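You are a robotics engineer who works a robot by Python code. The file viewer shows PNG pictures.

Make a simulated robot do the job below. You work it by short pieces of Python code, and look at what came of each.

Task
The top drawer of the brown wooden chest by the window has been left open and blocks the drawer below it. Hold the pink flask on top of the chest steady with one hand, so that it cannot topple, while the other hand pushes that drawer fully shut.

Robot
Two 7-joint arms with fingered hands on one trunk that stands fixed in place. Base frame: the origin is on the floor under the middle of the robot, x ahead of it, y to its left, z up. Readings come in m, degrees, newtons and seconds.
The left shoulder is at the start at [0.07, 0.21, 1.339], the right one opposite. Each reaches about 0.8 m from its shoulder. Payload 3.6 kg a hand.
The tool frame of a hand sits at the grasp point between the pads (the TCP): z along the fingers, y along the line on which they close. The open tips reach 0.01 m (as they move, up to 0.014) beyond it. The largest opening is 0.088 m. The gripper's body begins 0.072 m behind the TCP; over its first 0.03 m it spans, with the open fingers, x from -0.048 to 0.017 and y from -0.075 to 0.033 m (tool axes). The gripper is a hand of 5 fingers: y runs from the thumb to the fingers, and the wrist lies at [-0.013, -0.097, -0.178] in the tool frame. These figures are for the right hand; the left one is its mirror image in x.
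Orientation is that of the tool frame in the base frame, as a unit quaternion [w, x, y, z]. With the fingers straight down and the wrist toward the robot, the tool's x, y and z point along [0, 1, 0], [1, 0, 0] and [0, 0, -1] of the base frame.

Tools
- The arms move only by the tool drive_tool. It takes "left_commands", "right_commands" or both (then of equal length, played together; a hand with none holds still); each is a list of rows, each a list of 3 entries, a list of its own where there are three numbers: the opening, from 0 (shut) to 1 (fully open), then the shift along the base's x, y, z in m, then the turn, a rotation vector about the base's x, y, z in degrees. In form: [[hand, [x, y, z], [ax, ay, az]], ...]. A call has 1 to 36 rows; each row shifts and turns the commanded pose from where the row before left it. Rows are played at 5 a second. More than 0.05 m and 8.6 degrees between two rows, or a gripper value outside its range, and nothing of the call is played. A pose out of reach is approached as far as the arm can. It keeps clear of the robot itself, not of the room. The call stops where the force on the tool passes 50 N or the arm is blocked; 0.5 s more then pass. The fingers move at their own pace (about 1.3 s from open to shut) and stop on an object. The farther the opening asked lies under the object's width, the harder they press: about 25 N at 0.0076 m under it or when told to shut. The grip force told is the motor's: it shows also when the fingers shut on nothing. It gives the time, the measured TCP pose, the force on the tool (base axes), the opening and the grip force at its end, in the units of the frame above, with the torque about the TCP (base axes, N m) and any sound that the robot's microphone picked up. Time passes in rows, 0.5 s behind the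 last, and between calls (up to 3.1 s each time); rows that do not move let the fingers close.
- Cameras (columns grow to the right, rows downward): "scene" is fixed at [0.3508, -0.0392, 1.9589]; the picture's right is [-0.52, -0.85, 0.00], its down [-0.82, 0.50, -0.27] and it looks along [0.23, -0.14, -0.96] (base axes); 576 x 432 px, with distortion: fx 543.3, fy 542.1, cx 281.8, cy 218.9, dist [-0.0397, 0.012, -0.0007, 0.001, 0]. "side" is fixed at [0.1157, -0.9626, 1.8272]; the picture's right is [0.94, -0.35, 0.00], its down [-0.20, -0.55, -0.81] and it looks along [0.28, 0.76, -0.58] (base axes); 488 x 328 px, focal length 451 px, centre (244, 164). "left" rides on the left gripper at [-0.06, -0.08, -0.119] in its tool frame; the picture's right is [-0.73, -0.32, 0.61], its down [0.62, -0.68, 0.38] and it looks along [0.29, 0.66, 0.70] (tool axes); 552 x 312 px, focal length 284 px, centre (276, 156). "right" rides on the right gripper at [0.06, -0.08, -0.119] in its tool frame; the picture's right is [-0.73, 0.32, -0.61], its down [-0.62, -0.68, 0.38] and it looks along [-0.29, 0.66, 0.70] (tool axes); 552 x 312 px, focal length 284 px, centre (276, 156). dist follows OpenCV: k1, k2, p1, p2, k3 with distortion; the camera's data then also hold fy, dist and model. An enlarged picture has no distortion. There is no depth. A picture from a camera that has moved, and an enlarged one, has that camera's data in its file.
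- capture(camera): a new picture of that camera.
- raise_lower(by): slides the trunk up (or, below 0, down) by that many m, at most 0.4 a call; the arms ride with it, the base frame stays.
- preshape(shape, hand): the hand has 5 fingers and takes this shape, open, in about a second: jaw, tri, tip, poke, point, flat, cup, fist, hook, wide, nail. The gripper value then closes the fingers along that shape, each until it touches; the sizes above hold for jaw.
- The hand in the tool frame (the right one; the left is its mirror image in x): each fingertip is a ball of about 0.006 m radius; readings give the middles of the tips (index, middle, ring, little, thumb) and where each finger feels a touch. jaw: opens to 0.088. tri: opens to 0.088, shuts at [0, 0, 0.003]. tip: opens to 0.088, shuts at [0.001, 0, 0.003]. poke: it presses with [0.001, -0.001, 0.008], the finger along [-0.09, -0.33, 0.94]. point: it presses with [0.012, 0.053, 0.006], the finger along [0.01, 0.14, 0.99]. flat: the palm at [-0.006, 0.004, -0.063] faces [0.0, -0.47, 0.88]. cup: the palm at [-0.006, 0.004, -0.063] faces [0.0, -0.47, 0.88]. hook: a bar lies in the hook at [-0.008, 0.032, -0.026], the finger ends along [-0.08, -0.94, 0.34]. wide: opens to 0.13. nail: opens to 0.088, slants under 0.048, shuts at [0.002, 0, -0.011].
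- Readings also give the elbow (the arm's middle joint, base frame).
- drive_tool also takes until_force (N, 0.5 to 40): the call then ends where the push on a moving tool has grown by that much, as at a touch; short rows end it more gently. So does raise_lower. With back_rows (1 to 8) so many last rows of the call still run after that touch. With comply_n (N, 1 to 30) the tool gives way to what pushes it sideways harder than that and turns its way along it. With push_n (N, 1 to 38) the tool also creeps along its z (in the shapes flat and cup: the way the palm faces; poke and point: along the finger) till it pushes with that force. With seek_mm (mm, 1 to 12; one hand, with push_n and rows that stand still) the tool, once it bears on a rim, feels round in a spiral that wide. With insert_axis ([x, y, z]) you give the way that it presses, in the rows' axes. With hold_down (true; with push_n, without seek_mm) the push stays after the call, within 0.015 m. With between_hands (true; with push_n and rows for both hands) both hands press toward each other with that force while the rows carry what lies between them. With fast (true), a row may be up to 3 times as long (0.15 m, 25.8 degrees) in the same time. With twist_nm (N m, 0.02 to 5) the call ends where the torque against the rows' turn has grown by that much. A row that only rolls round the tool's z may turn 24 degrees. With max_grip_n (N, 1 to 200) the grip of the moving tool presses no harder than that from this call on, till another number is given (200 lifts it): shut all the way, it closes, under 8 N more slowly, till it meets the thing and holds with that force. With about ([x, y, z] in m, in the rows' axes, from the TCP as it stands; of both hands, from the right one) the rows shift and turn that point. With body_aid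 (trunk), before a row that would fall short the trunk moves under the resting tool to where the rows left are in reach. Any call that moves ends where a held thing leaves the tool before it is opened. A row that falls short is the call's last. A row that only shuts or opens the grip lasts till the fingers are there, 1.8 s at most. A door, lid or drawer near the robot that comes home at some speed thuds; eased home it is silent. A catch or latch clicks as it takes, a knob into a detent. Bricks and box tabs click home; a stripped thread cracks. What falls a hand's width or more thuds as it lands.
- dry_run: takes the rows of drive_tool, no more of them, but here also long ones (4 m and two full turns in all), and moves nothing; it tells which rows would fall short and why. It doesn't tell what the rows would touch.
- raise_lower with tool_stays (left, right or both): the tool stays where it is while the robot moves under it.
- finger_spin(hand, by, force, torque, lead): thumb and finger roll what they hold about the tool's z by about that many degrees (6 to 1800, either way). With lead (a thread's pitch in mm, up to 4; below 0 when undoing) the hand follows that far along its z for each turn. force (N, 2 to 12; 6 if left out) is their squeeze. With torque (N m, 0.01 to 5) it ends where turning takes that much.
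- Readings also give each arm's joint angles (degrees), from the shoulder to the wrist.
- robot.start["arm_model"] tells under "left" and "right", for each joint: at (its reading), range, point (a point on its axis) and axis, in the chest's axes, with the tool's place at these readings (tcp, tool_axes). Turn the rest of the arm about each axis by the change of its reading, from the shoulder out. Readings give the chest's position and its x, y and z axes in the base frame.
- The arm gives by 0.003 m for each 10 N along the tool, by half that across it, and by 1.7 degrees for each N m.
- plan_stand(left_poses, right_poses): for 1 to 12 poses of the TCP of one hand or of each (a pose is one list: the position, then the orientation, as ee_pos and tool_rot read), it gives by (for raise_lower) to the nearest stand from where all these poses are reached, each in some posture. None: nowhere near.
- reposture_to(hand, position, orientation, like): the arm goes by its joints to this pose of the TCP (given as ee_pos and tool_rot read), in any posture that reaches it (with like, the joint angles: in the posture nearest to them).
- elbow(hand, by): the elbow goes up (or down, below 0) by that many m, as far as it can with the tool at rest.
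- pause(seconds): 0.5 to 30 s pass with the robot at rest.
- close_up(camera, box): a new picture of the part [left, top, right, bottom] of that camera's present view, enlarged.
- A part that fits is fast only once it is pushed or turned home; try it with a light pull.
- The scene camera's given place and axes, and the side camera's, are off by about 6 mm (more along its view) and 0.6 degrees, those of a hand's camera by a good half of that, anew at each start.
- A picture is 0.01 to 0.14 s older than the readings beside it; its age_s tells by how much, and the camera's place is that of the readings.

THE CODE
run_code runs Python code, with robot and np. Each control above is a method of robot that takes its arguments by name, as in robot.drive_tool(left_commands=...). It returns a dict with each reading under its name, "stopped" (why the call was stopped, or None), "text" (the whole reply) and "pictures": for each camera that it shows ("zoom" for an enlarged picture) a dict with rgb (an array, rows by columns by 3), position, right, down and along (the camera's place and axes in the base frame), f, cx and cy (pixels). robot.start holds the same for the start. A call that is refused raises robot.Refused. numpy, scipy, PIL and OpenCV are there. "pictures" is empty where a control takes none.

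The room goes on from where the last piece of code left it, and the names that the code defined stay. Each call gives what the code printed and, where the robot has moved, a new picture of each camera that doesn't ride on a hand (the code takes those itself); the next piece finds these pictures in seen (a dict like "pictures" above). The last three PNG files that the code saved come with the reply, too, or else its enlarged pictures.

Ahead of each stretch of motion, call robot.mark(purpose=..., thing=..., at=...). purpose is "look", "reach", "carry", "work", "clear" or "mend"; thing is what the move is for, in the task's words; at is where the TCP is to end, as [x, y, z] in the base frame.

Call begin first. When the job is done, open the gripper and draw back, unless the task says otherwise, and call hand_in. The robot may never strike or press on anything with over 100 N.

Request:
begin()

```text
The code runs in /workdir/runs/start0.
time: 0.0
left_ee_pos: [0.46, 0.118, 1.2342]
left_tool_rot: [0.0, 0.706, 0.708, -0.001]
left_ft_force: [0.9, 0.3, 0.3]
left_torque: [-0.02, 0.01, -0.01]
left_gripper_width: 0.0879
left_gripper_force: 0.0
left_shape: jaw
left_fingertips: [[-0.0047, 0.0486, 0.002], [0.009, 0.0501, 0.004], [0.0224, 0.0496, -0.0004], [0.0362, 0.0479, -0.0154], [0.0005, -0.0491, 0.0017]]
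left_joint angles: [113.3, 46.6, -99.9, 129.2, 69.9, -80.9, 85.2]
left_elbow: [0.2846, 0.4155, 1.4253]
right_ee_pos: [0.3345, -0.2396, 1.3435]
right_tool_rot: [-0.001, 0.707, 0.707, -0.001]
right_ft_force: [-0.3, 0.7, 0.0]
right_torque: [0.0, 0.0, -0.02]
right_gripper_width: 0.0875
right_gripper_force: 0.1
right_shape: jaw
right_fingertips: [[0.0047, 0.0491, 0.0019], [-0.0091, 0.0503, 0.0031], [-0.023, 0.0503, -0.0008], [-0.0359, 0.0486, -0.0162], [0.0001, -0.0502, 0.0013]]
right_joint angles: [22.5, 124.3, 16.0, 142.2, -69.2, 63.6, -123.4]
right_elbow: [0.0263, -0.4595, 1.5179]
trunk travel left (down, up): [-0.875, 0.065]
chest position: [0.0036, 0.0003, 1.3396]
chest axes: [[1.0, 0.0004, -0.0017], [-0.0004, 1.0, 0.0004], [0.0017, -0.0004, 1.0]]
at 0 s; pictures: scene, side
```

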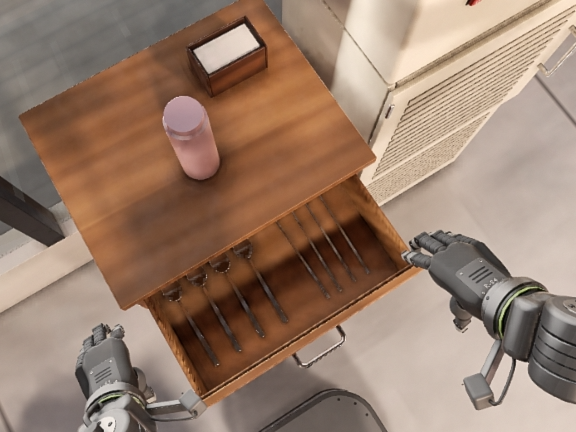

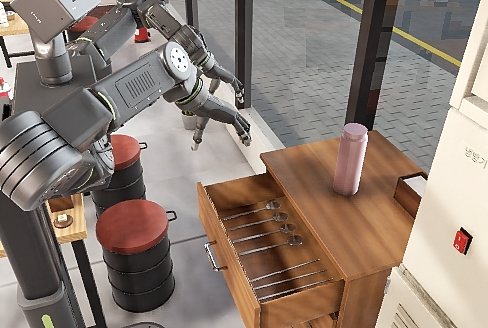

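```python
import json
from PIL import Image
print(robot.start.keys())
for k,v in robot.start['pictures'].items():
    print(k,{a:(b if a!='rgb' else b.shape) for a,b in v.items()})
print(json.dumps(robot.start['arm_model'],default=str))
def save(p,name,s=2):
    im=Image.fromarray(np.asarray(p['rgb']).astype('uint8'))
    im=im.resize((int(im.width*s),int(im.height*s)),Image.LANCZOS); im.save(name)
S=robot.start['pictures']
save(S['scene'],'scene.png');save(S['side'],'side.png',2.5)
```

```text
dict_keys(['stopped', 'text', 'time', 'left_ee_pos', 'left_tool_rot', 'left_ft_force', 'left_torque', 'left_gripper_width', 'left_gripper_force', 'left_shape', 'left_fingertips', 'left_joint angles', 'left_elbow', 'right_ee_pos', 'right_tool_rot', 'right_ft_force', 'right_torque', 'right_gripper_width', 'right_gripper_force', 'right_shape', 'right_fingertips', 'right_joint angles', 'right_elbow', 'trunk travel left (down, up)', 'chest position', 'chest axes', 'pictures', 'arm_model'])
scene {'position': array([ 0.3508, -0.0392,  1.9589]), 'right': array([-0.52  , -0.8542,  0.    ]), 'down': array([-0.8216,  0.5002, -0.2734]), 'along': array([ 0.2335, -0.1422, -0.9619]), 'f': 543.3, 'cx': 281.8, 'cy': 218.9, 'fy': 542.1, 'dist': array([-0.0397,  0.012 , -0.0007,  0.001 ,  0.    ]), 'model': 'radial', 'age_s': 0.052, 'rgb': (432, 576, 3)}
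right {'position': array([ 0.2549, -0.1813,  1.4635]), 'right': array([ 0.3251, -0.7257,  0.6063]), 'down': array([-0.6811, -0.6245, -0.3823]), 'along': array([ 0.6561, -0.2886, -0.6973]), 'f': 284.1, 'cx': 276.0, 'cy': 156.0, 'age_s': 0.039, 'rgb': (312, 552, 3)}
left {'position': array([0.3803, 0.0567, 1.3539]), 'right': array([-0.3207, -0.728 , -0.606 ]), 'down': array([-0.6845,  0.6204, -0.3829]), 'along': array([ 0.6547,  0.292 , -0.6972]), 'f': 284.1, 'cx': 276.0, 'cy': 156.0, 'age_s': 0.051, 'rgb': (312, 552, 3)}
side {'position': array([ 0.1157, -0.9626,  1.8272]), 'right': array([ 0.937 , -0.3494,  0.    ]), 'down': array([-0.2034, -0.5453, -0.8132]), 'along': array([ 0.2842,  0.7619, -0.582 ]), 'f': 450.6, 'cx': 244.0, 'cy': 164.0, 'age_s': 0.029, 'rgb': (328, 488, 3)}
{"left": {"at": [113.28, 46.6, -99.94, 129.18, 69.86, -80.87, 85.2], "range": [[-66.0, 170.0], [-23.0, 147.0], [-147.0, 147.0], [2.0, 144.0], [-164.0, 164.0], [-81.0, 81.0], [-172.0, 172.0]], "point": [[0.0677, 0.1429, 0.0002], [0.0677, 0.2108, 0.0002], [0.1257, 0.2777, 0.0252], [0.2823, 0.414, 0.0874], [0.3251, 0.3263, 0.0889], [0.3576, 0.1315, 0.0741], [0.3908, 0.1315, 0.0302]], "axis": [[0.0, -1.0, 0.0004], [-0.3968, 0.0003, 0.9179], [-0.6307, -0.7267, -0.2723], [0.2756, 0.1183, -0.954], [-0.1639, 0.9837, 0.0746], [-0.7943, -0.0867, -0.6013], [-0.6036, 0.0002, 0.7973]], "slides": [false, false, false, false, false, false, false], "tcp": [0.4549, 0.1188, -0.1035], "tool_axes": [[-0.0023, 1.0, -0.0021], [1.0, 0.0024, 0.0022], [0.0022, -0.0021, -1.0]]}, "right": {"at": [22.47, 124.33, 16.01, 142.21, -69.22, 63.6, -123.42], "range": [[-66.0, 170.0], [-23.0, 147.0], [-147.0, 147.0], [2.0, 144.0], [-164.0, 164.0], [-81.0, 81.0], [-172.0, 172.0]], "point": [[0.0677, -0.1418, 0.0003], [0.0677, -0.2098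, 0.0003], [0.0478, -0.2858, 0.0483], [0.0246, -0.4585, 0.1771], [0.1008, -0.3999, 0.1944], [0.2317, -0.2518, 0.1831], [0.265, -0.2518, 0.1392]], "axis": [[0.0, -1.0, 0.0004], [-0.9234, -0.0001, -0.3837], [-0.2164, -0.8256, 0.5212], [-0.5593, 0.5424, 0.6269], [0.6614, 0.7479, -0.057], [-0.6657, 0.5503, -0.504], [0.6037, 0.0, -0.7972]], "slides": [false, false, false, false, false, false, false], "tcp": [0.329, -0.2393, 0.0055], "tool_axes": [[-0.0004, 1.0, -0.0003], [1.0, 0.0004, 0.0023], [0.0023, -0.0003, -1.0]]}}
at 0 s; pictures: scene.png, side.png
```

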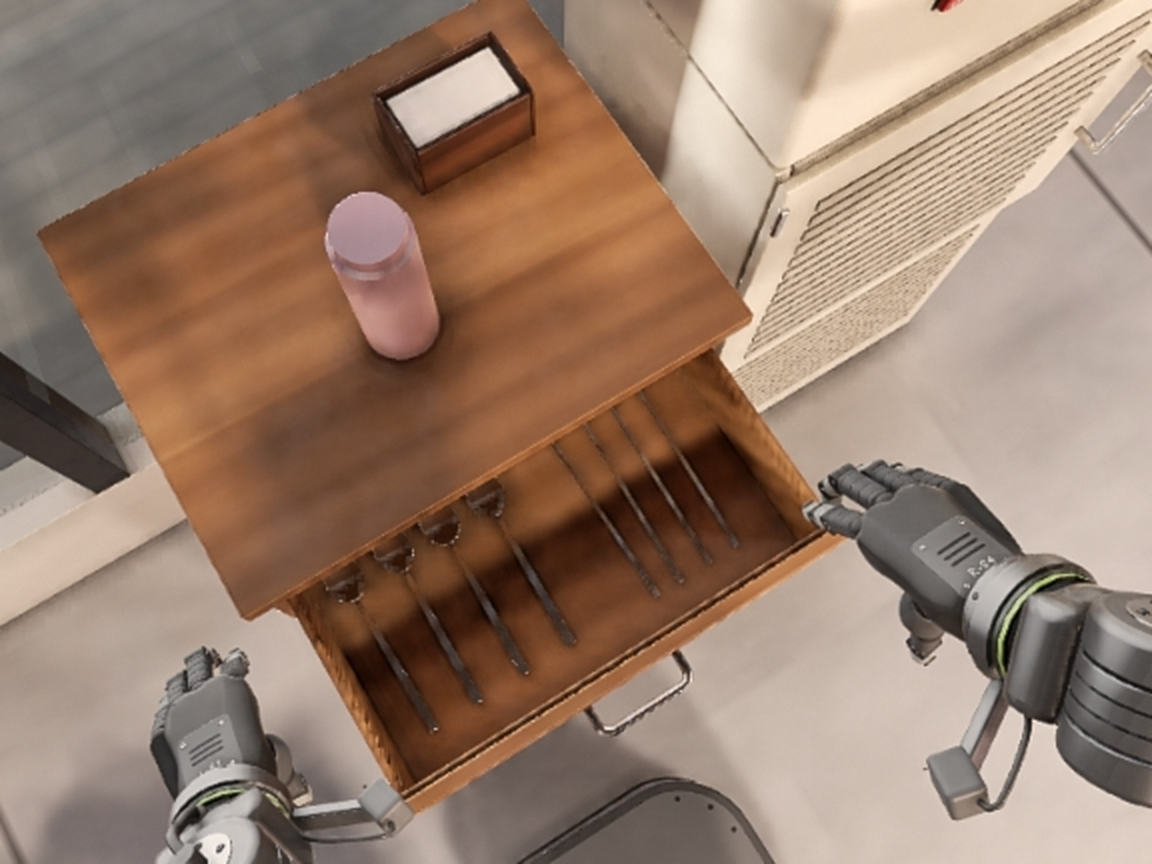

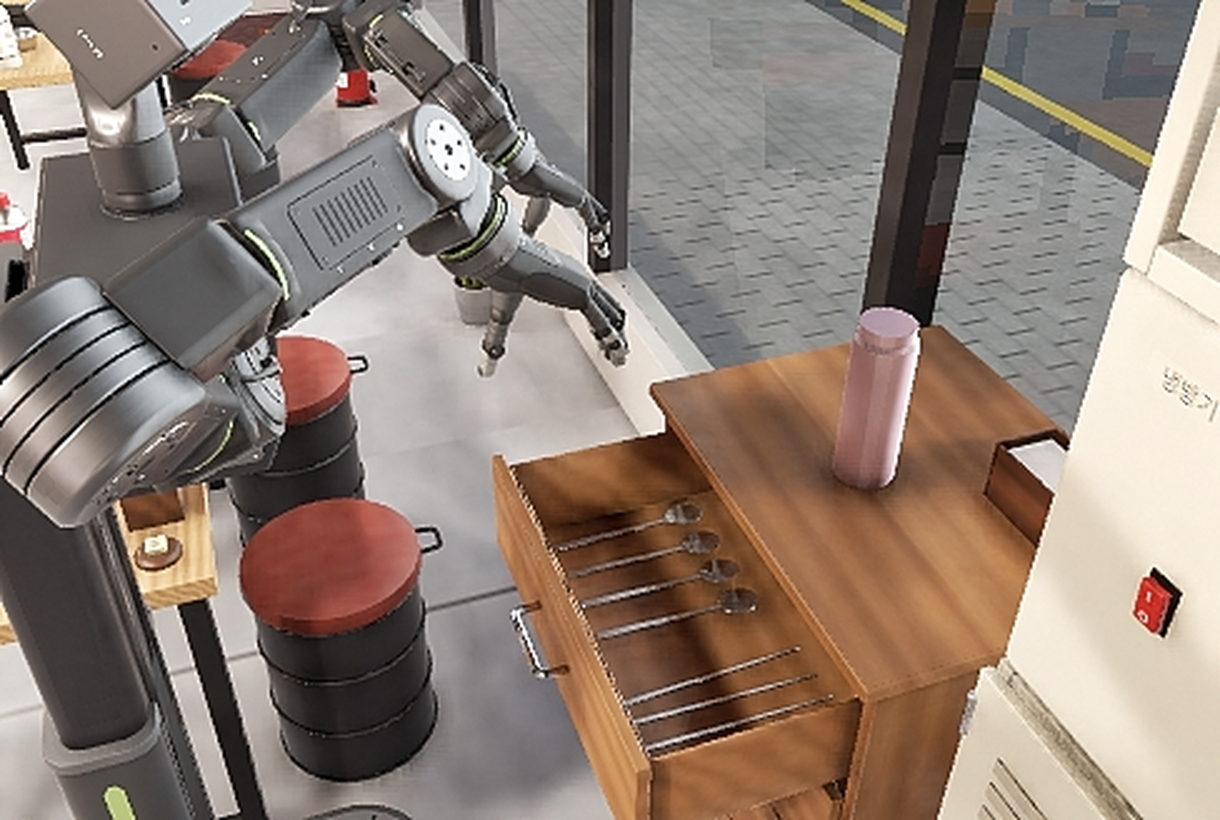

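```python
Z={}
def zoom(name,cam,box,s=None):
    r=robot.close_up(camera=cam,box=box); p=r['pictures']['zoom']; Z[name]=p
    print(name,{a:(b if a!='rgb' else b.shape) for a,b in p.items()})
    save(p,name+'.png',s or 1)
    return p
zoom('z1','side',[230,100,440,260],2)
zoom('z2','side',[170,160,380,328],2)
zoom('z3','scene',[120,60,300,210],2)
```

```text
z1 {'position': array([ 0.1157, -0.9626,  1.8272]), 'right': array([ 0.937 , -0.3494,  0.    ]), 'down': array([-0.2034, -0.5453, -0.8132]), 'along': array([ 0.2842,  0.7619, -0.582 ]), 'f': 923.7, 'cx': 57.5, 'cy': 131.2, 'age_s': 0.029, 'rgb': (328, 488, 3)}
z2 {'position': array([ 0.1157, -0.9626,  1.8272]), 'right': array([ 0.937 , -0.3494,  0.    ]), 'down': array([-0.2034, -0.5453, -0.8132]), 'along': array([ 0.2842,  0.7619, -0.582 ]), 'f': 879.7, 'cx': 183.5, 'cy': 7.8, 'age_s': 0.029, 'rgb': (328, 488, 3)}
z3 {'position': array([ 0.3508, -0.0392,  1.9589]), 'right': array([-0.52  , -0.8542,  0.    ]), 'down': array([-0.8216,  0.5002, -0.2734]), 'along': array([ 0.2335, -0.1422, -0.9619]), 'f': 1562.5, 'cx': 496.1, 'cy': 460.8, 'age_s': 0.052, 'rgb': (435, 576, 3)}
at 0 s; pictures: z1.png, z2.png, z3.png
```

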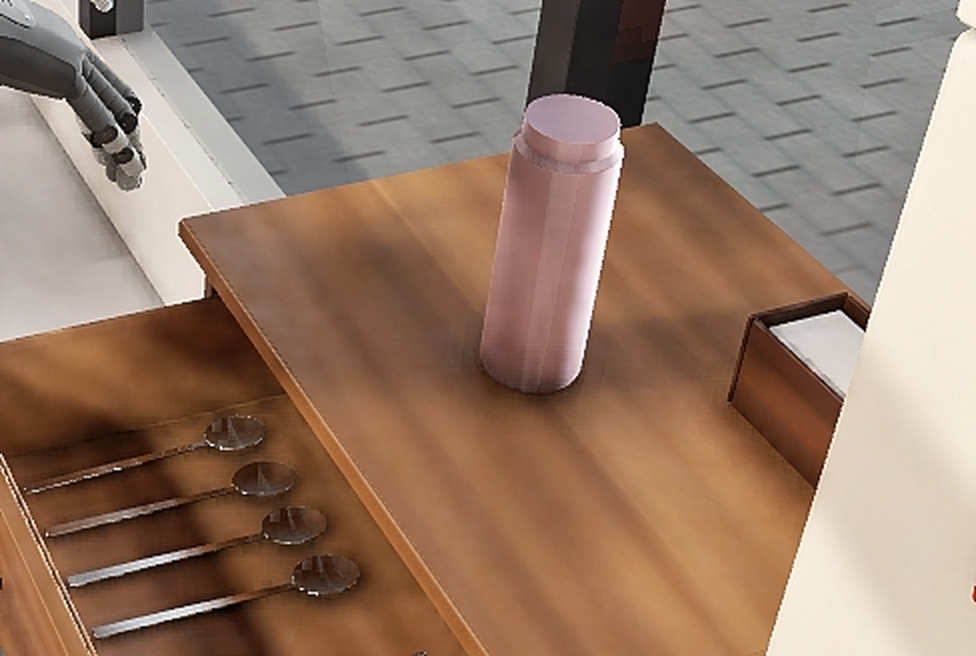

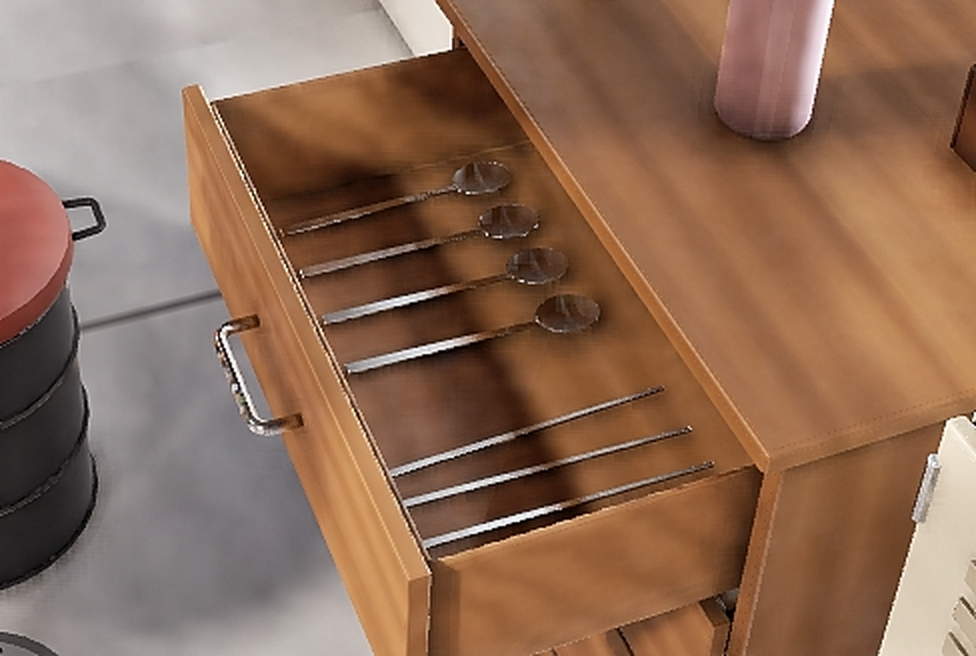

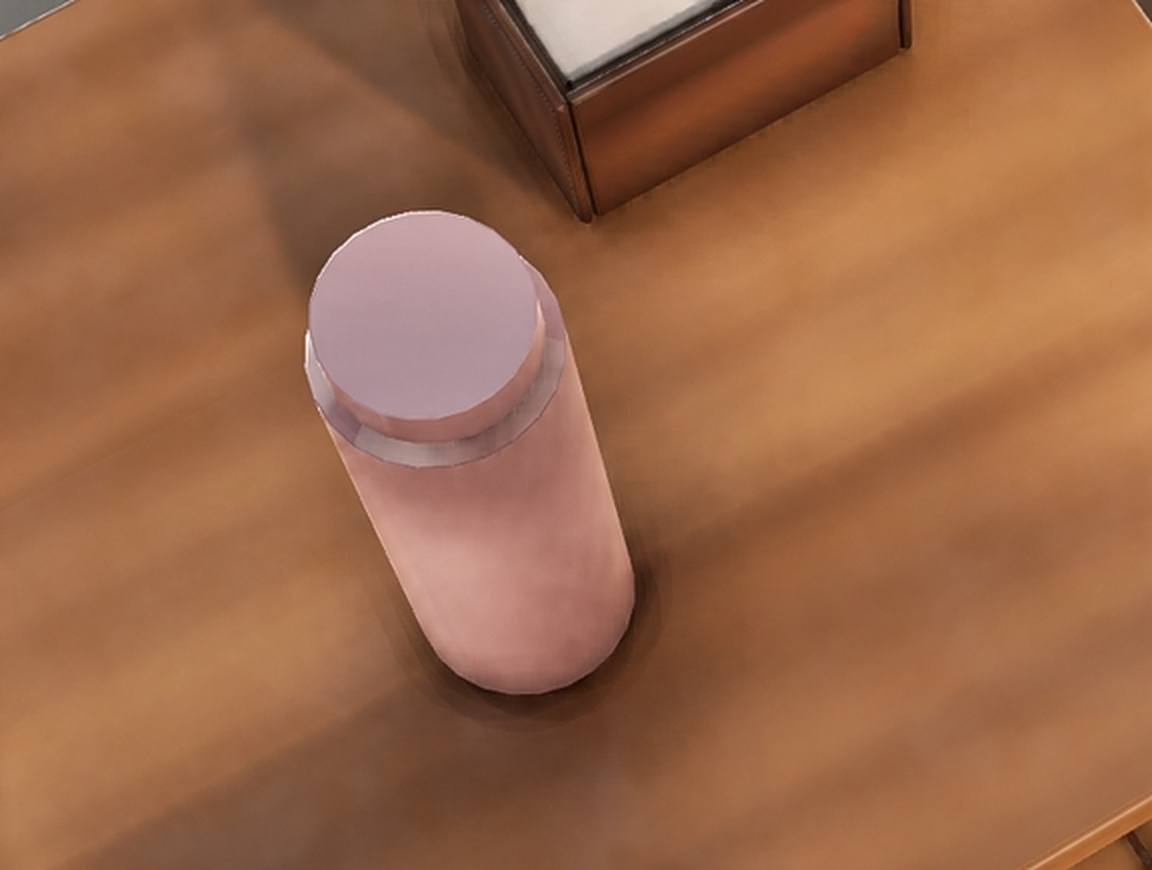

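```python
zoom('z4','scene',[260,140,440,380],2)
zoom('z5','scene',[100,260,360,432],2)
L=robot.capture(camera='left')['pictures']['left']; R=robot.capture(camera='right')['pictures']['right']
im=np.vstack([L['rgb'],R['rgb']]); Image.fromarray(im).resize((1104,1248),Image.LANCZOS).save('hands.png')
```

```text
z4 {'position': array([ 0.3508, -0.0392,  1.9589]), 'right': array([-0.52  , -0.8542,  0.    ]), 'down': array([-0.8216,  0.5002, -0.2734]), 'along': array([ 0.2335, -0.1422, -0.9619]), 'f': 977.6, 'cx': 164.5, 'cy': 142.5, 'age_s': 0.052, 'rgb': (435, 576, 3)}
z5 {'position': array([ 0.3508, -0.0392,  1.9589]), 'right': array([-0.52  , -0.8542,  0.    ]), 'down': array([-0.8216,  0.5002, -0.2734]), 'along': array([ 0.2335, -0.1422, -0.9619]), 'f': 1191.6, 'cx': 403.5, 'cy': -62.3, 'age_s': 0.052, 'rgb': (435, 576, 3)}
at 0 s; pictures: z4.png, z5.png, hands.png
```

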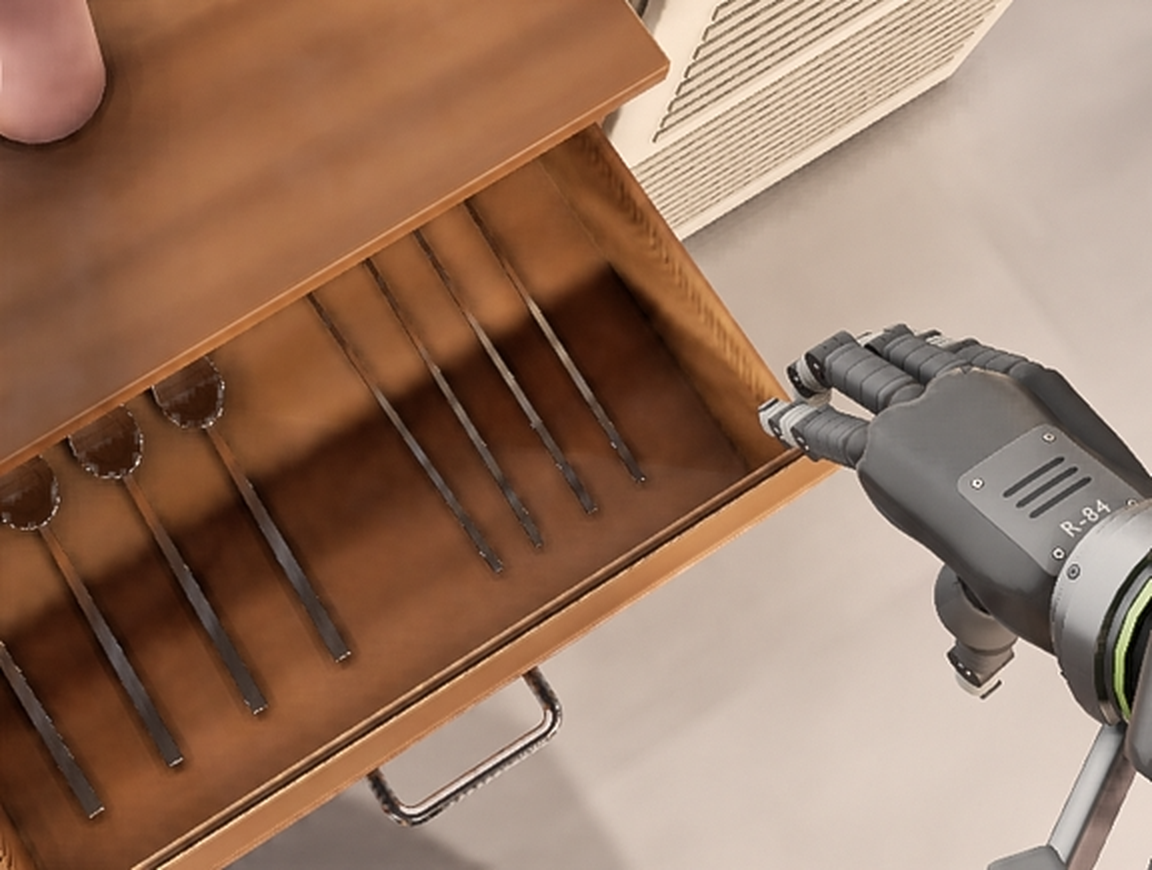

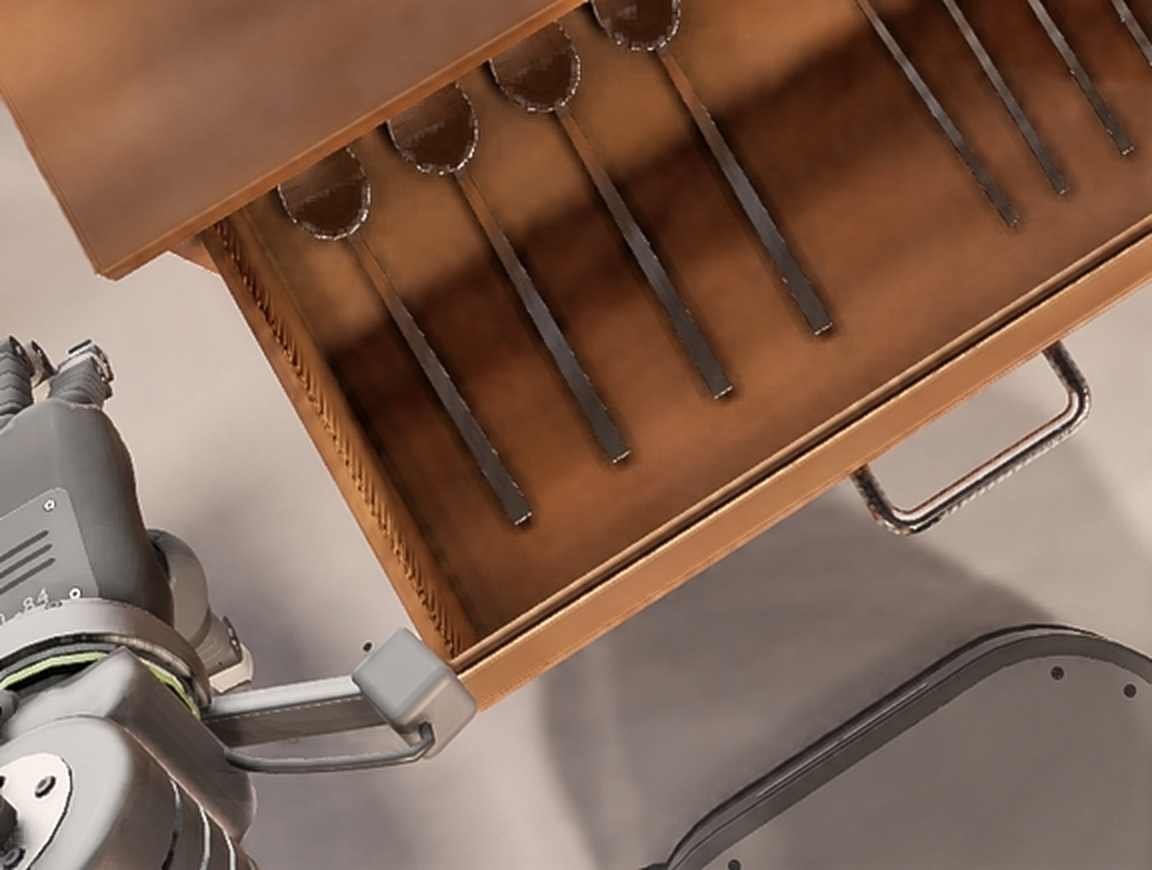

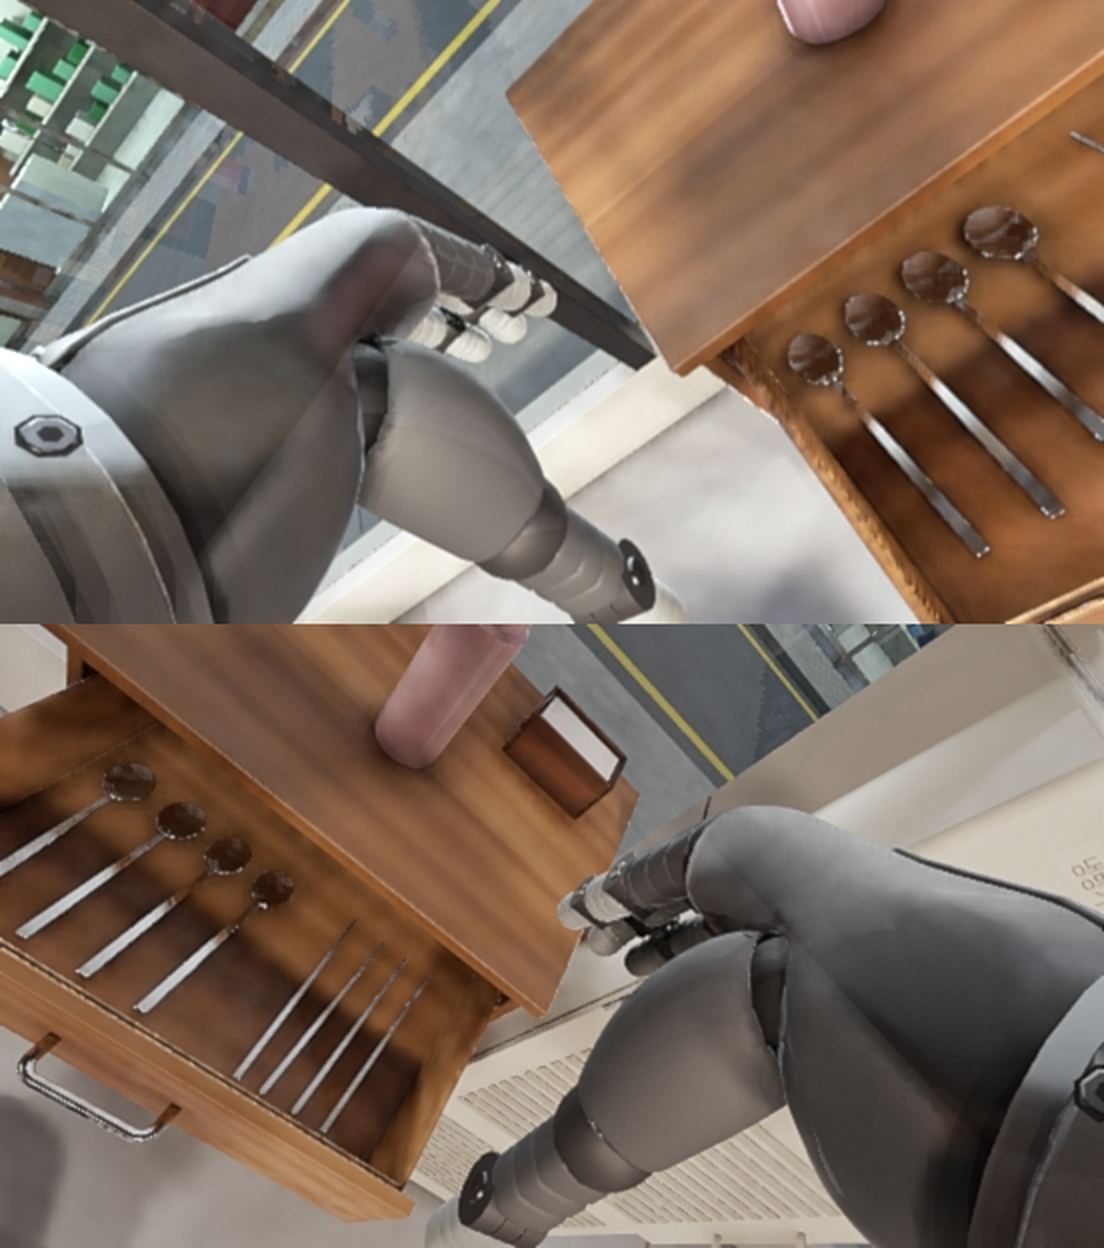

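```python
import cv2
def ray(p,u,v,s=1):
    u=(u+0.5)/s-0.5; v=(v+0.5)/s-0.5
    if 'dist' in p and p.get('dist') is not None:
        K=np.array([[p['f'],0,p['cx']],[0,p.get('fy',p['f']),p['cy']],[0,0,1]])
        x,y=cv2.undistortPoints(np.array([[[u,v]]],float),K,np.array(p['dist']))[0,0]
    else: x=(u-p['cx'])/p['f']; y=(v-p['cy'])/p['f']
    d=x*p['right']+y*p['down']+p['along']
    return np.array(p['position']),d/np.linalg.norm(d)
def tri(rs):
    A=np.zeros((3,3));b=np.zeros(3)
    for o,d in rs:
        M=np.eye(3)-np.outer(d,d);A+=M;b+=M@o
    X=np.linalg.solve(A,b)
    return X.round(4),[round(float(np.linalg.norm(np.cross(X-o,d))),4) for o,d in rs]
def onz(r,z):
    o,d=r; return (o+d*(z-o[2])/d[2]).round(4)
def proj(p,X,s=1):
    d=np.array(X)-p['position']; x=d@p['right']/(d@p['along']); y=d@p['down']/(d@p['along'])
    if p.get('dist') is not None:
        k1,k2,p1,p2,k3=p['dist']; r2=x*x+y*y; k=1+k1*r2+k2*r2*r2
        x,y=x*k+2*p1*x*y+p2*(r2+2*x*x), y*k+p1*(r2+2*y*y)+2*p2*x*y
    return np.array([(p['f']*x+p['cx']+.5)*s-.5,(p.get('fy',p['f'])*y+p['cy']+.5)*s-.5])
print('FL',tri([ray(Z['z5'],100,274,2),ray(Z['z1'],180,221,2),ray(L,673,371,2)]))
print('FR',tri([ray(Z['z4'],668,63,2),ray(Z['z2'],768,460,2),ray(R,543,388,2)]))
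print('BL',tri([ray(S['scene'],38,233,2),ray(Z['z1'],657,123,2),ray(L,506,95,2)]))
print('flask top',tri([ray(Z['z3'],423,315,2),ray(Z['z1'],572,118,2)]))
print('mountR',tri([ray(Z['z2'],299,420,2),ray(R,174,1110-624,2)]))
print('mountL',tri([ray(Z['z2'],256,321,2),ray(R,53,1038-624,2)]))
print('hcornerR',tri([ray(Z['z4'],553,725,2),ray(Z['z2'],257,427,2),ray(R,148,1135-624,2)]))
print('hcornerL',tri([ray(Z['z4'],405,818,2),ray(Z['z2'],222,333,2),ray(R,23,1073-624,2)]))
print('front R top outer',tri([ray(Z['z2'],411,580,2),ray(R,410,1215-624,2)]))
print('front L top outer',tri([ray(Z['z2'],184,88,2),ray(S['scene'],415,814,2)]))
print('spoon end',tri([ray(Z['z5'],822,330,2),ray(Z['z2'],347,369,2),ray(R,140,1008-624,2)]))
```

```text
FL (array([0.5842, 0.1405, 1.0116]), [0.004, 0.0029, 0.0041])
FR (array([ 0.5881, -0.3944,  1.0079]), [0.0048, 0.0071, 0.0033])
BL (array([1.0215, 0.1411, 1.0111]), [0.0076, 0.0037, 0.007])
flask top (array([ 0.7505, -0.1075,  1.2108]), [0.0018, 0.0018])
mountR (array([ 0.3598, -0.1792,  0.9014]), [0.0019, 0.0019])
mountL (array([ 0.3608, -0.078 ,  0.8999]), [0.0019, 0.0019])
hcornerR (array([ 0.3361, -0.1733,  0.8974]), [0.0042, 0.0064, 0.0043])
hcornerL (array([ 0.3358, -0.0797,  0.8965]), [0.0044, 0.0033, 0.0025])
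front R top outer (array([ 0.365 , -0.3759,  0.9733]), [0.0037, 0.0037])
front L top outer (array([0.3641, 0.1005, 0.9836]), [0.0042, 0.0042])
spoon end (array([ 0.4282, -0.0965,  0.8434]), [0.0038, 0.0055, 0.0021])
at 0 s; pictures: none, as the robot has not moved
```

```python
from scipy.spatial.transform import Rotation as Rot, Slerp
print('box near corner', onz(ray(Z['z3'],588,220,2),1.01), onz(ray(Z['z3'],908,47,2),1.01), onz(ray(Z['z1'],729,401,2),1.01))
print('box top corner',tri([ray(Z['z3'],568,95,2),ray(Z['z1'],750,316,2)]))
print('AC',tri([ray(S['scene'],787,180,2),ray(Z['z2'],955,420,2)]))
print('drawer lower left', ray(Z['z2'],192,222,2))
o,d=ray(Z['z2'],192,222,2); print(o+d*(0.105-o[1])/d[1])
o,d=ray(R,347,1221-624,2); print(o+d*(0.364-o[0])/d[0])
# flask base from near silhouettes
for nm,p,uv in [('scene',Z['z3'],(550,690)),('side',Z['z1'],(528,392)),('left',L,(818,44)),('right',R,(410,768-624))]:
    print(nm,onz(ray(p,*uv,2),1.01))
def q2R(q): return Rot.from_quat([q[1],q[2],q[3],q[0]])
def R2q(r): x,y,z,w=r.as_quat(); return [float(w),float(x),float(y),float(z)]
def axes(y,z):
    z=np.array(z,float);z/=np.linalg.norm(z);y=np.array(y,float);y-=z*(y@z);y/=np.linalg.norm(y)
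    return Rot.from_matrix(np.c_[np.cross(y,z),y,z])
st=robot.start
def one(p0,r0,p1,r1,g): return [g,list(map(float,np.array(p1)-p0)),list(map(float,(r1*r0.inv()).as_rotvec(degrees=True)))]
pr0=np.array(st['right_ee_pos']);rr0=q2R(st['right_tool_rot']);pl0=np.array(st['left_ee_pos']);rl0=q2R(st['left_tool_rot'])
F=np.array([0.7505,-0.1075,1.135])
for a in (25,35,45):
    A=np.radians(a); z=np.array([np.cos(A),np.sin(A),0]); r=axes([np.sin(A),-np.cos(A),0],z)
    res=robot.dry_run(right_commands=[one(pr0,rr0,F-0.11*z,r,1),one(F-0.11*z,r,F+0.005*z,r,1)])
    print(a,res['text'])
for p in (35,45,60):
    P=np.radians(p); r=axes([np.sin(P),0,np.cos(P)],[np.cos(P),0,-np.sin(P)])
    a=np.array([0.32,0.0,1.05]);b=np.array([0.33,-0.02,0.91]);c=np.array([0.6,-0.02,0.91])
    res=robot.dry_run(left_commands=[one(pl0,rl0,a,r,1),one(a,r,b,r,1),one(b,r,c,r,1)])
    print(p,res['text'])
```

```text
box near corner [ 0.8623 -0.1909  1.01  ] [ 0.8628 -0.3169  1.01  ] [ 0.8533 -0.1933  1.01  ]
box top corner (array([ 0.8581, -0.1932,  1.0847]), [0.0048, 0.0048])
AC (array([ 0.6564, -0.4609,  1.0861]), [0.0085, 0.0085])
drawer lower left (array([ 0.1157, -0.9626,  1.8272]), array([ 0.16499365,  0.72443192, -0.66930971]))
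[0.35885221 0.105      0.84083395]
[ 0.364      -0.36847714  0.85141147]
scene [ 0.7218 -0.098   1.01  ]
side [ 0.7287 -0.1365  1.01  ]
left [ 0.7366 -0.0901  1.01  ]
right [ 0.7334 -0.1329  1.01  ]
25 right hand would fall short: row 1, 2 (row 1: joint 4 at its end (1 is at the shoulder); short by 0.348 m and 96.0 degrees; another posture of the arm reaches the last pose; with body_aid the robot looks for a place from which the rows are in reach)
right fingertips at the last pose, as now bent (base frame): [[0.775, -0.149, 1.14], [0.776, -0.15, 1.126], [0.774, -0.151, 1.112], [0.758, -0.156, 1.099], [0.733, -0.06, 1.135]]
35 right hand would fall short: row 1, 2 (row 1: joint 1, 5 at its end (1 is at the shoulder); short by 0.171 m and 45.0 degrees; another posture of the arm reaches the last pose; with body_aid the robot looks for a place from which the rows are in reach)
right fingertips at the last pose, as now bent (base frame): [[0.782, -0.144, 1.14], [0.783, -0.144, 1.126], [0.781, -0.146, 1.112], [0.767, -0.153, 1.099], [0.725, -0.063, 1.135]]
45 right hand would fall short: row 1, 2 (row 1: joint 1, 5 at its end (1 is at the shoulder); short by 0.162 m and 40.0 degrees; another posture of the arm reaches the last pose; with body_aid the robot looks for a place from which the rows are in reach)
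right fingertips at the last pose, as now bent (base frame): [[0.788, -0.138, 1.14], [0.789, -0.138, 1.126], [0.787, -0.14, 1.112], [0.774, -0.15, 1.099], [0.717, -0.068, 1.135]]
35 left hand would fall short: row 1, 2, 3 (row 1: joint 4, 6 at its end (1 is at the shoulder); short by 0.192 m and 40.0 degrees; another posture of the arm reaches the last pose; with body_aid the robot looks for a place from which the rows are in reach)
left fingertips at the last pose, as now bent (base frame): [[0.628, -0.025, 0.949], [0.629, -0.011, 0.95], [0.626, 0.003, 0.951], [0.612, 0.016, 0.959], [0.57, -0.02, 0.869]]
45 left hand would fall short: row 1, 2, 3 (row 1: joint 4, 6 at its end (1 is at the shoulder); short by 0.183 m and 32.0 degrees; another posture of the arm reaches the last pose; with body_aid the robot looks for a place from which the rows are in reach)
left fingertips at the last pose, as now bent (base frame): [[0.634, -0.025, 0.944], [0.635, -0.011, 0.944], [0.633, 0.003, 0.946], [0.62, 0.016, 0.956], [0.563, -0.02, 0.874]]
60 left hand would fall short: row 1, 2, 3 (row 1: joint 4, 6 at its end (1 is at the shoulder); short by 0.162 m and 19.0 degrees; another posture of the arm reaches the last pose; with body_aid the robot looks for a place from which the rows are in reach)
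left fingertips at the last pose, as now bent (base frame): [[0.641, -0.025, 0.933], [0.643, -0.011, 0.933], [0.641, 0.003, 0.935], [0.631, 0.016, 0.948], [0.555, -0.02, 0.884]]
at 0 s; pictures: scene, side
```

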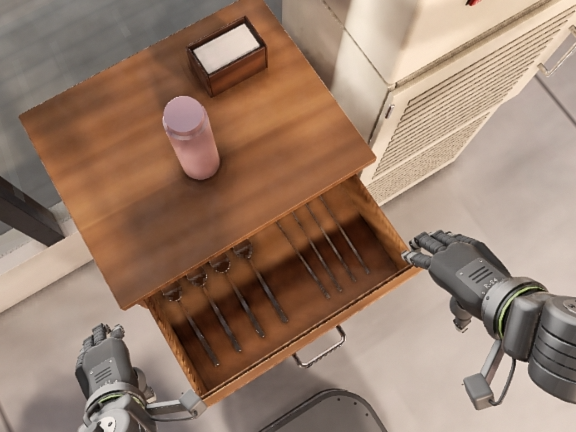

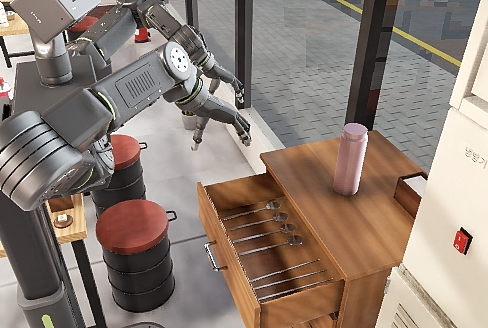

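```python
from scipy.optimize import least_squares
AM=robot.start['arm_model']
CH=np.array(st['chest position']); CA=np.array(st['chest axes']).T
def fk(side,q,ch=None,full=False):
    m=AM[side]; ch=CH if ch is None else ch
    Rm=np.eye(3); t=np.zeros(3); pts=[]; axs=[]
    for i in range(7):
        p=np.array(m['point'][i]); a=np.array(m['axis'][i]); a=a/np.linalg.norm(a)
        pts.append(ch+CA@(Rm@p+t)); axs.append(CA@Rm@a)
        Ri=cv2.Rodrigues(a*np.radians(q[i]-m['at'][i]))[0]
        t=t+Rm@(p-Ri@p); Rm=Rm@Ri
    P=ch+CA@(Rm@np.array(m['tcp'])+t); Rt=CA@Rm@np.array(m['tool_axes']).T
    return (P,Rt,np.array(pts),np.array(axs)) if full else (P,Rt)
for s in('left','right'):
    P,Rt,pts,axs=fk(s,st[s+'_joint angles'],full=True); print(P,Rt.round(3),pts.round(3))
def ik(side,p,r,q0,ch=None,w=0.0005):
    rg=np.array(AM[side]['range']); Rd=r.as_matrix(); q0=np.clip(q0,rg[:,0]+.01,rg[:,1]-.01)
    def f(q):
        P,Rt=fk(side,q,ch); return np.r_[(P-p)*10,cv2.Rodrigues(Rt@Rd.T)[0].ravel()*2,w*np.radians(q-q0)]
    s=least_squares(f,q0,bounds=(rg[:,0],rg[:,1]),max_nfev=60)
    return s.x,np.linalg.norm(s.fun[:6])
rng=np.random.default_rng(0)
def allik(side,p,r,n=30,ch=None):
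    rg=np.array(AM[side]['range']);out=[]
    for _ in range(n):
        q,e=ik(side,p,r,rng.uniform(rg[:,0],rg[:,1]),ch)
        if e<0.005: out.append(q)
    out.sort(key=lambda q:q[2])
    for q in out: print(q.round(0),fk(side,q,ch,True)[2][3].round(2))
A=np.radians(40); z=np.array([np.cos(A),np.sin(A),0]); r=axes([np.sin(A),-np.cos(A),0],z)
print('right flask'); allik('right',F,r)
P=np.radians(50); r=axes([np.sin(P),0,np.cos(P)],[np.cos(P),0,-np.sin(P)])
print('left drawer'); allik('left',np.array([0.35,-0.02,0.91]),r)
```

```text
[0.45811662 0.11925423 1.23563585] [[-0.003  1.     0.001]
 [ 1.     0.003 -0.002]
 [-0.002  0.001 -1.   ]] [[0.071 0.143 1.34 ]
 [0.071 0.211 1.34 ]
 [0.129 0.278 1.365]
 [0.286 0.414 1.427]
 [0.329 0.327 1.428]
 [0.361 0.132 1.413]
 [0.394 0.132 1.369]]
[ 0.33270409 -0.23881168  1.34455917] [[-0.001  1.     0.001]
 [ 1.     0.     0.001]
 [ 0.001  0.001 -1.   ]] [[ 0.071 -0.141  1.34 ]
 [ 0.071 -0.209  1.34 ]
 [ 0.052 -0.286  1.388]
 [ 0.029 -0.458  1.516]
 [ 0.105 -0.4    1.534]
 [ 0.236 -0.252  1.522]
 [ 0.269 -0.252  1.478]]
right flask
[ 69.  26. -96.  67. 146.  46.  30.] [ 0.34 -0.32  1.23]
[  61.   26.  -82.   67.  -39.  -41. -158.] [ 0.33 -0.32  1.2 ]
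[  50.   22.  -61.   67.  -44.  -34. -172.] [ 0.31 -0.3   1.16]
[ 41.  15. -41.  67. -47. -26. 172.] [ 0.29 -0.27  1.13]
[ 41.  14. -39.  67. -47. -25. 170.] [ 0.29 -0.27  1.13]
[ 40.  14. -37.  67. -47. -24. 168.] [ 0.28 -0.26  1.12]
[ 36.   8. -26.  67. 135.  19. -25.] [ 0.27 -0.24  1.11]
[ 34.   2. -15.  67. 142.  14. -43.] [ 0.27 -0.21  1.1 ]
[ 33. -10.   3.  67.   0. -10.  80.] [ 0.26 -0.16  1.1 ]
[  33.  -13.    9.   67. -164.   10. -122.] [ 0.26 -0.14  1.11]
[  33.  -13.    9.   67. -164.   10. -122.] [ 0.26 -0.14  1.11]
[  33.  -13.    9.   67. -164.   10. -122.] [ 0.26 -0.14  1.11]
[  33.  -13.    9.   67. -164.   10. -122.] [ 0.26 -0.14  1.11]
[  33.  -13.    9.   67. -164.   10. -122.] [ 0.26 -0.14  1.11]
[  34.  -16.   12.   67. -156.   11. -134.] [ 0.26 -0.13  1.11]
[ 34. -17.  14.  67.  28. -12.  40.] [ 0.26 -0.13  1.11]
[  35.  -18.   17.   67. -147.   13. -147.] [ 0.26 -0.12  1.11]
[  36.  -23.   25.   67. -139.   16. -163.] [ 0.26 -0.1   1.12]
[  36.  -23.   25.   67. -139.   16. -163.] [ 0.26 -0.1   1.12]
left drawer
[  8.  18. -83. 101. -68. -81.  94.] [0.12 0.28 1.04]
[  8.  18. -83. 101. 112.  81. -86.] [0.12 0.28 1.04]
[  8.  17. -83. 101. -68. -81.  94.] [0.12 0.28 1.04]
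[  5.  17. -79. 101. -70. -78.  93.] [0.1  0.27 1.04]
[ -5.  14. -68. 101. 103.  68. -90.] [0.06 0.26 1.04]
[ -5.  14. -67. 101. 103.  68. -90.] [0.05 0.26 1.04]
[ -6.  14. -67. 101. -78. -68.  90.] [0.05 0.26 1.04]
[ -8.  13. -64. 101. -79. -65.  89.] [0.04 0.25 1.04]
[ -9.  12. -63. 101. -80. -64.  89.] [0.04 0.25 1.04]
[-13.  10. -59. 101. -83. -59.  88.] [0.02 0.24 1.04]
[-31.  -7. -35. 101.  73.  33. -89.] [-0.07  0.16  1.07]
[-33. -10. -32. 101.  68.  29. -86.] [-0.07  0.14  1.08]
[-37. -16. -27. 101.  54.  23. -78.] [-0.08  0.11  1.09]
[ -39.  -21.  -23.  101. -140.  -19.  113.] [-0.09  0.09  1.1 ]
[-40. -23. -22. 101.  33.  17. -62.] [-0.09  0.08  1.11]
[ -40.  -23.  -22.  101. -147.  -17.  119.] [-0.09  0.08  1.11]
at 0 s; pictures: none, as the robot has not moved
```

```python
def dr(side,poses,g=1,p0=None,r0=None,show=True):
    p=np.array(st[side+'_ee_pos']) if p0 is None else p0; r=q2R(st[side+'_tool_rot']) if r0 is None else r0
    rows=[]
    for P_,R_ in poses:
        rows.append(one(p,r,P_,R_,g)); p=np.array(P_); r=R_
    t=robot.dry_run(**{side+'_commands':rows})['text'].split('\n')[0]
    return t
def sideR(side,a,pitch=0):
    A=np.radians(a);Pp=np.radians(pitch); z=np.array([np.cos(A)*np.cos(Pp),np.sin(A)*np.cos(Pp),-np.sin(Pp)])
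    y=np.array([np.sin(A),-np.cos(A),0])*(1 if side=='right' else -1)
    return axes(y,z),z
for a in (-40,-55,-70):
  for pit in (0,20):
    r,z=sideR('left',a,pit); print('L flask',a,pit,dr('left',[(F-0.11*z,r),(F,r)]))
for a in (20,40,60):
  for pit in (15,30):
    r,z=sideR('right',a,pit); print('R flask',a,pit,dr('right',[(F-0.11*z,r),(F,r)]))
def pushR(p,yaw=0,roll=0):
    P=np.radians(p); r=axes([np.sin(P),0,np.cos(P)],[np.cos(P),0,-np.sin(P)])
    return Rot.from_euler('z',yaw,degrees=True)*Rot.from_euler('x',roll,degrees=True)*r
for p in (50,70,90):
    r=pushR(p); print('R drawer',p,dr('right',[([0.31,-0.25,1.03],r),([0.32,-0.25,0.91],r),([0.58,-0.25,0.91],r)]))
    print('L drawer',p,dr('left',[([0.31,0.0,1.03],r),([0.32,-0.01,0.91],r),([0.58,-0.01,0.91],r)]))
```

```text
L flask -40 0 left hand would fall short: row 2 (row 2: joint 7 at its end (1 is at the shoulder); short by 0.034 m and 0.0 degrees; another posture of the arm reaches the last pose; with body_aid the robot looks for a place from which the rows are in reach)
L flask -40 20 every row is in reach
L flask -55 0 left hand would fall short: row 2 (row 2: the arm would meet the robot's body; short by 0.015 m and 0.0 degrees; another posture of the arm reaches the last pose; with body_aid the robot looks for a place from which the rows are in reach)
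L flask -55 20 every row is in reach
L flask -70 0 every row is in reach
L flask -70 20 every row is in reach
R flask 20 15 right hand would fall short: row 1, 2 (row 1: joint 4 at its end (1 is at the shoulder); short by 0.313 m and 82.0 degrees; another posture of the arm reaches the last pose; with body_aid the robot looks for a place from which the rows are in reach)
R flask 20 30 right hand would fall short: row 1, 2 (row 1: joint 1, 2 at its end (1 is at the shoulder); short by 0.041 m and 9.0 degrees; another posture of the arm reaches the last pose; with body_aid the robot looks for a place from which the rows are in reach)
R flask 40 15 right hand would fall short: row 1, 2 (row 1: joint 1, 5 at its end (1 is at the shoulder); short by 0.11 m and 25.0 degrees; another posture of the arm reaches the last pose; with body_aid the robot looks for a place from which the rows are in reach)
R flask 40 30 right hand would fall short: row 2 (row 2: joint 1, 2, 5 at its end (1 is at the shoulder); short by 0.101 m and 0.0 degrees; another posture of the arm reaches the last pose; with body_aid the robot looks for a place from which the rows are in reach)
R flask 60 15 right hand would fall short: row 1, 2 (row 1: joint 1, 5 at its end (1 is at the shoulder); short by 0.096 m and 19.0 degrees; another posture of the arm reaches the last pose; with body_aid the robot looks for a place from which the rows are in reach)
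R flask 60 30 right hand would fall short: row 1, 2 (row 1: joint 1, 5 at its end (1 is at the shoulder); short by 0.024 m and 4.0 degrees; another posture of the arm reaches the last pose; with body_aid the robot looks for a place from which the rows are in reach)
R drawer 50 right hand would fall short: row 1, 2, 3 (row 1: joint 4 at its end (1 is at the shoulder); short by 0.307 m and 39.0 degrees; another posture of the arm reaches the last pose; with body_aid the robot looks for a place from which the rows are in reach)
L drawer 50 left hand would fall short: row 1, 2, 3 (row 1: joint 4, 6 at its end (1 is at the shoulder); short by 0.194 m and 28.0 degrees; another posture of the arm reaches the last pose; with body_aid the robot looks for a place from which the rows are in reach)
R drawer 70 right hand would fall short: row 1, 2, 3 (row 1: joint 4 at its end (1 is at the shoulder); short by 0.304 m and 19.0 degrees; another posture of the arm reaches the last pose; with body_aid the robot looks for a place from which the rows are in reach)
L drawer 70 left hand would fall short: row 1, 2, 3 (row 1: joint 4, 6 at its end (1 is at the shoulder); short by 0.152 m and 11.0 degrees; another posture of the arm reaches the last pose; with body_aid the robot looks for a place from which the rows are in reach)
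R drawer 90 right hand would fall short: row 1, 2, 3 (row 1: joint 4 at its end (1 is at the shoulder); short by 0.302 m and 0.0 degrees; another posture of the arm reaches the last pose; with body_aid the robot looks for a place from which the rows are in reach)
L drawer 90 every row is in reach
at 0 s; pictures: scene, side
```

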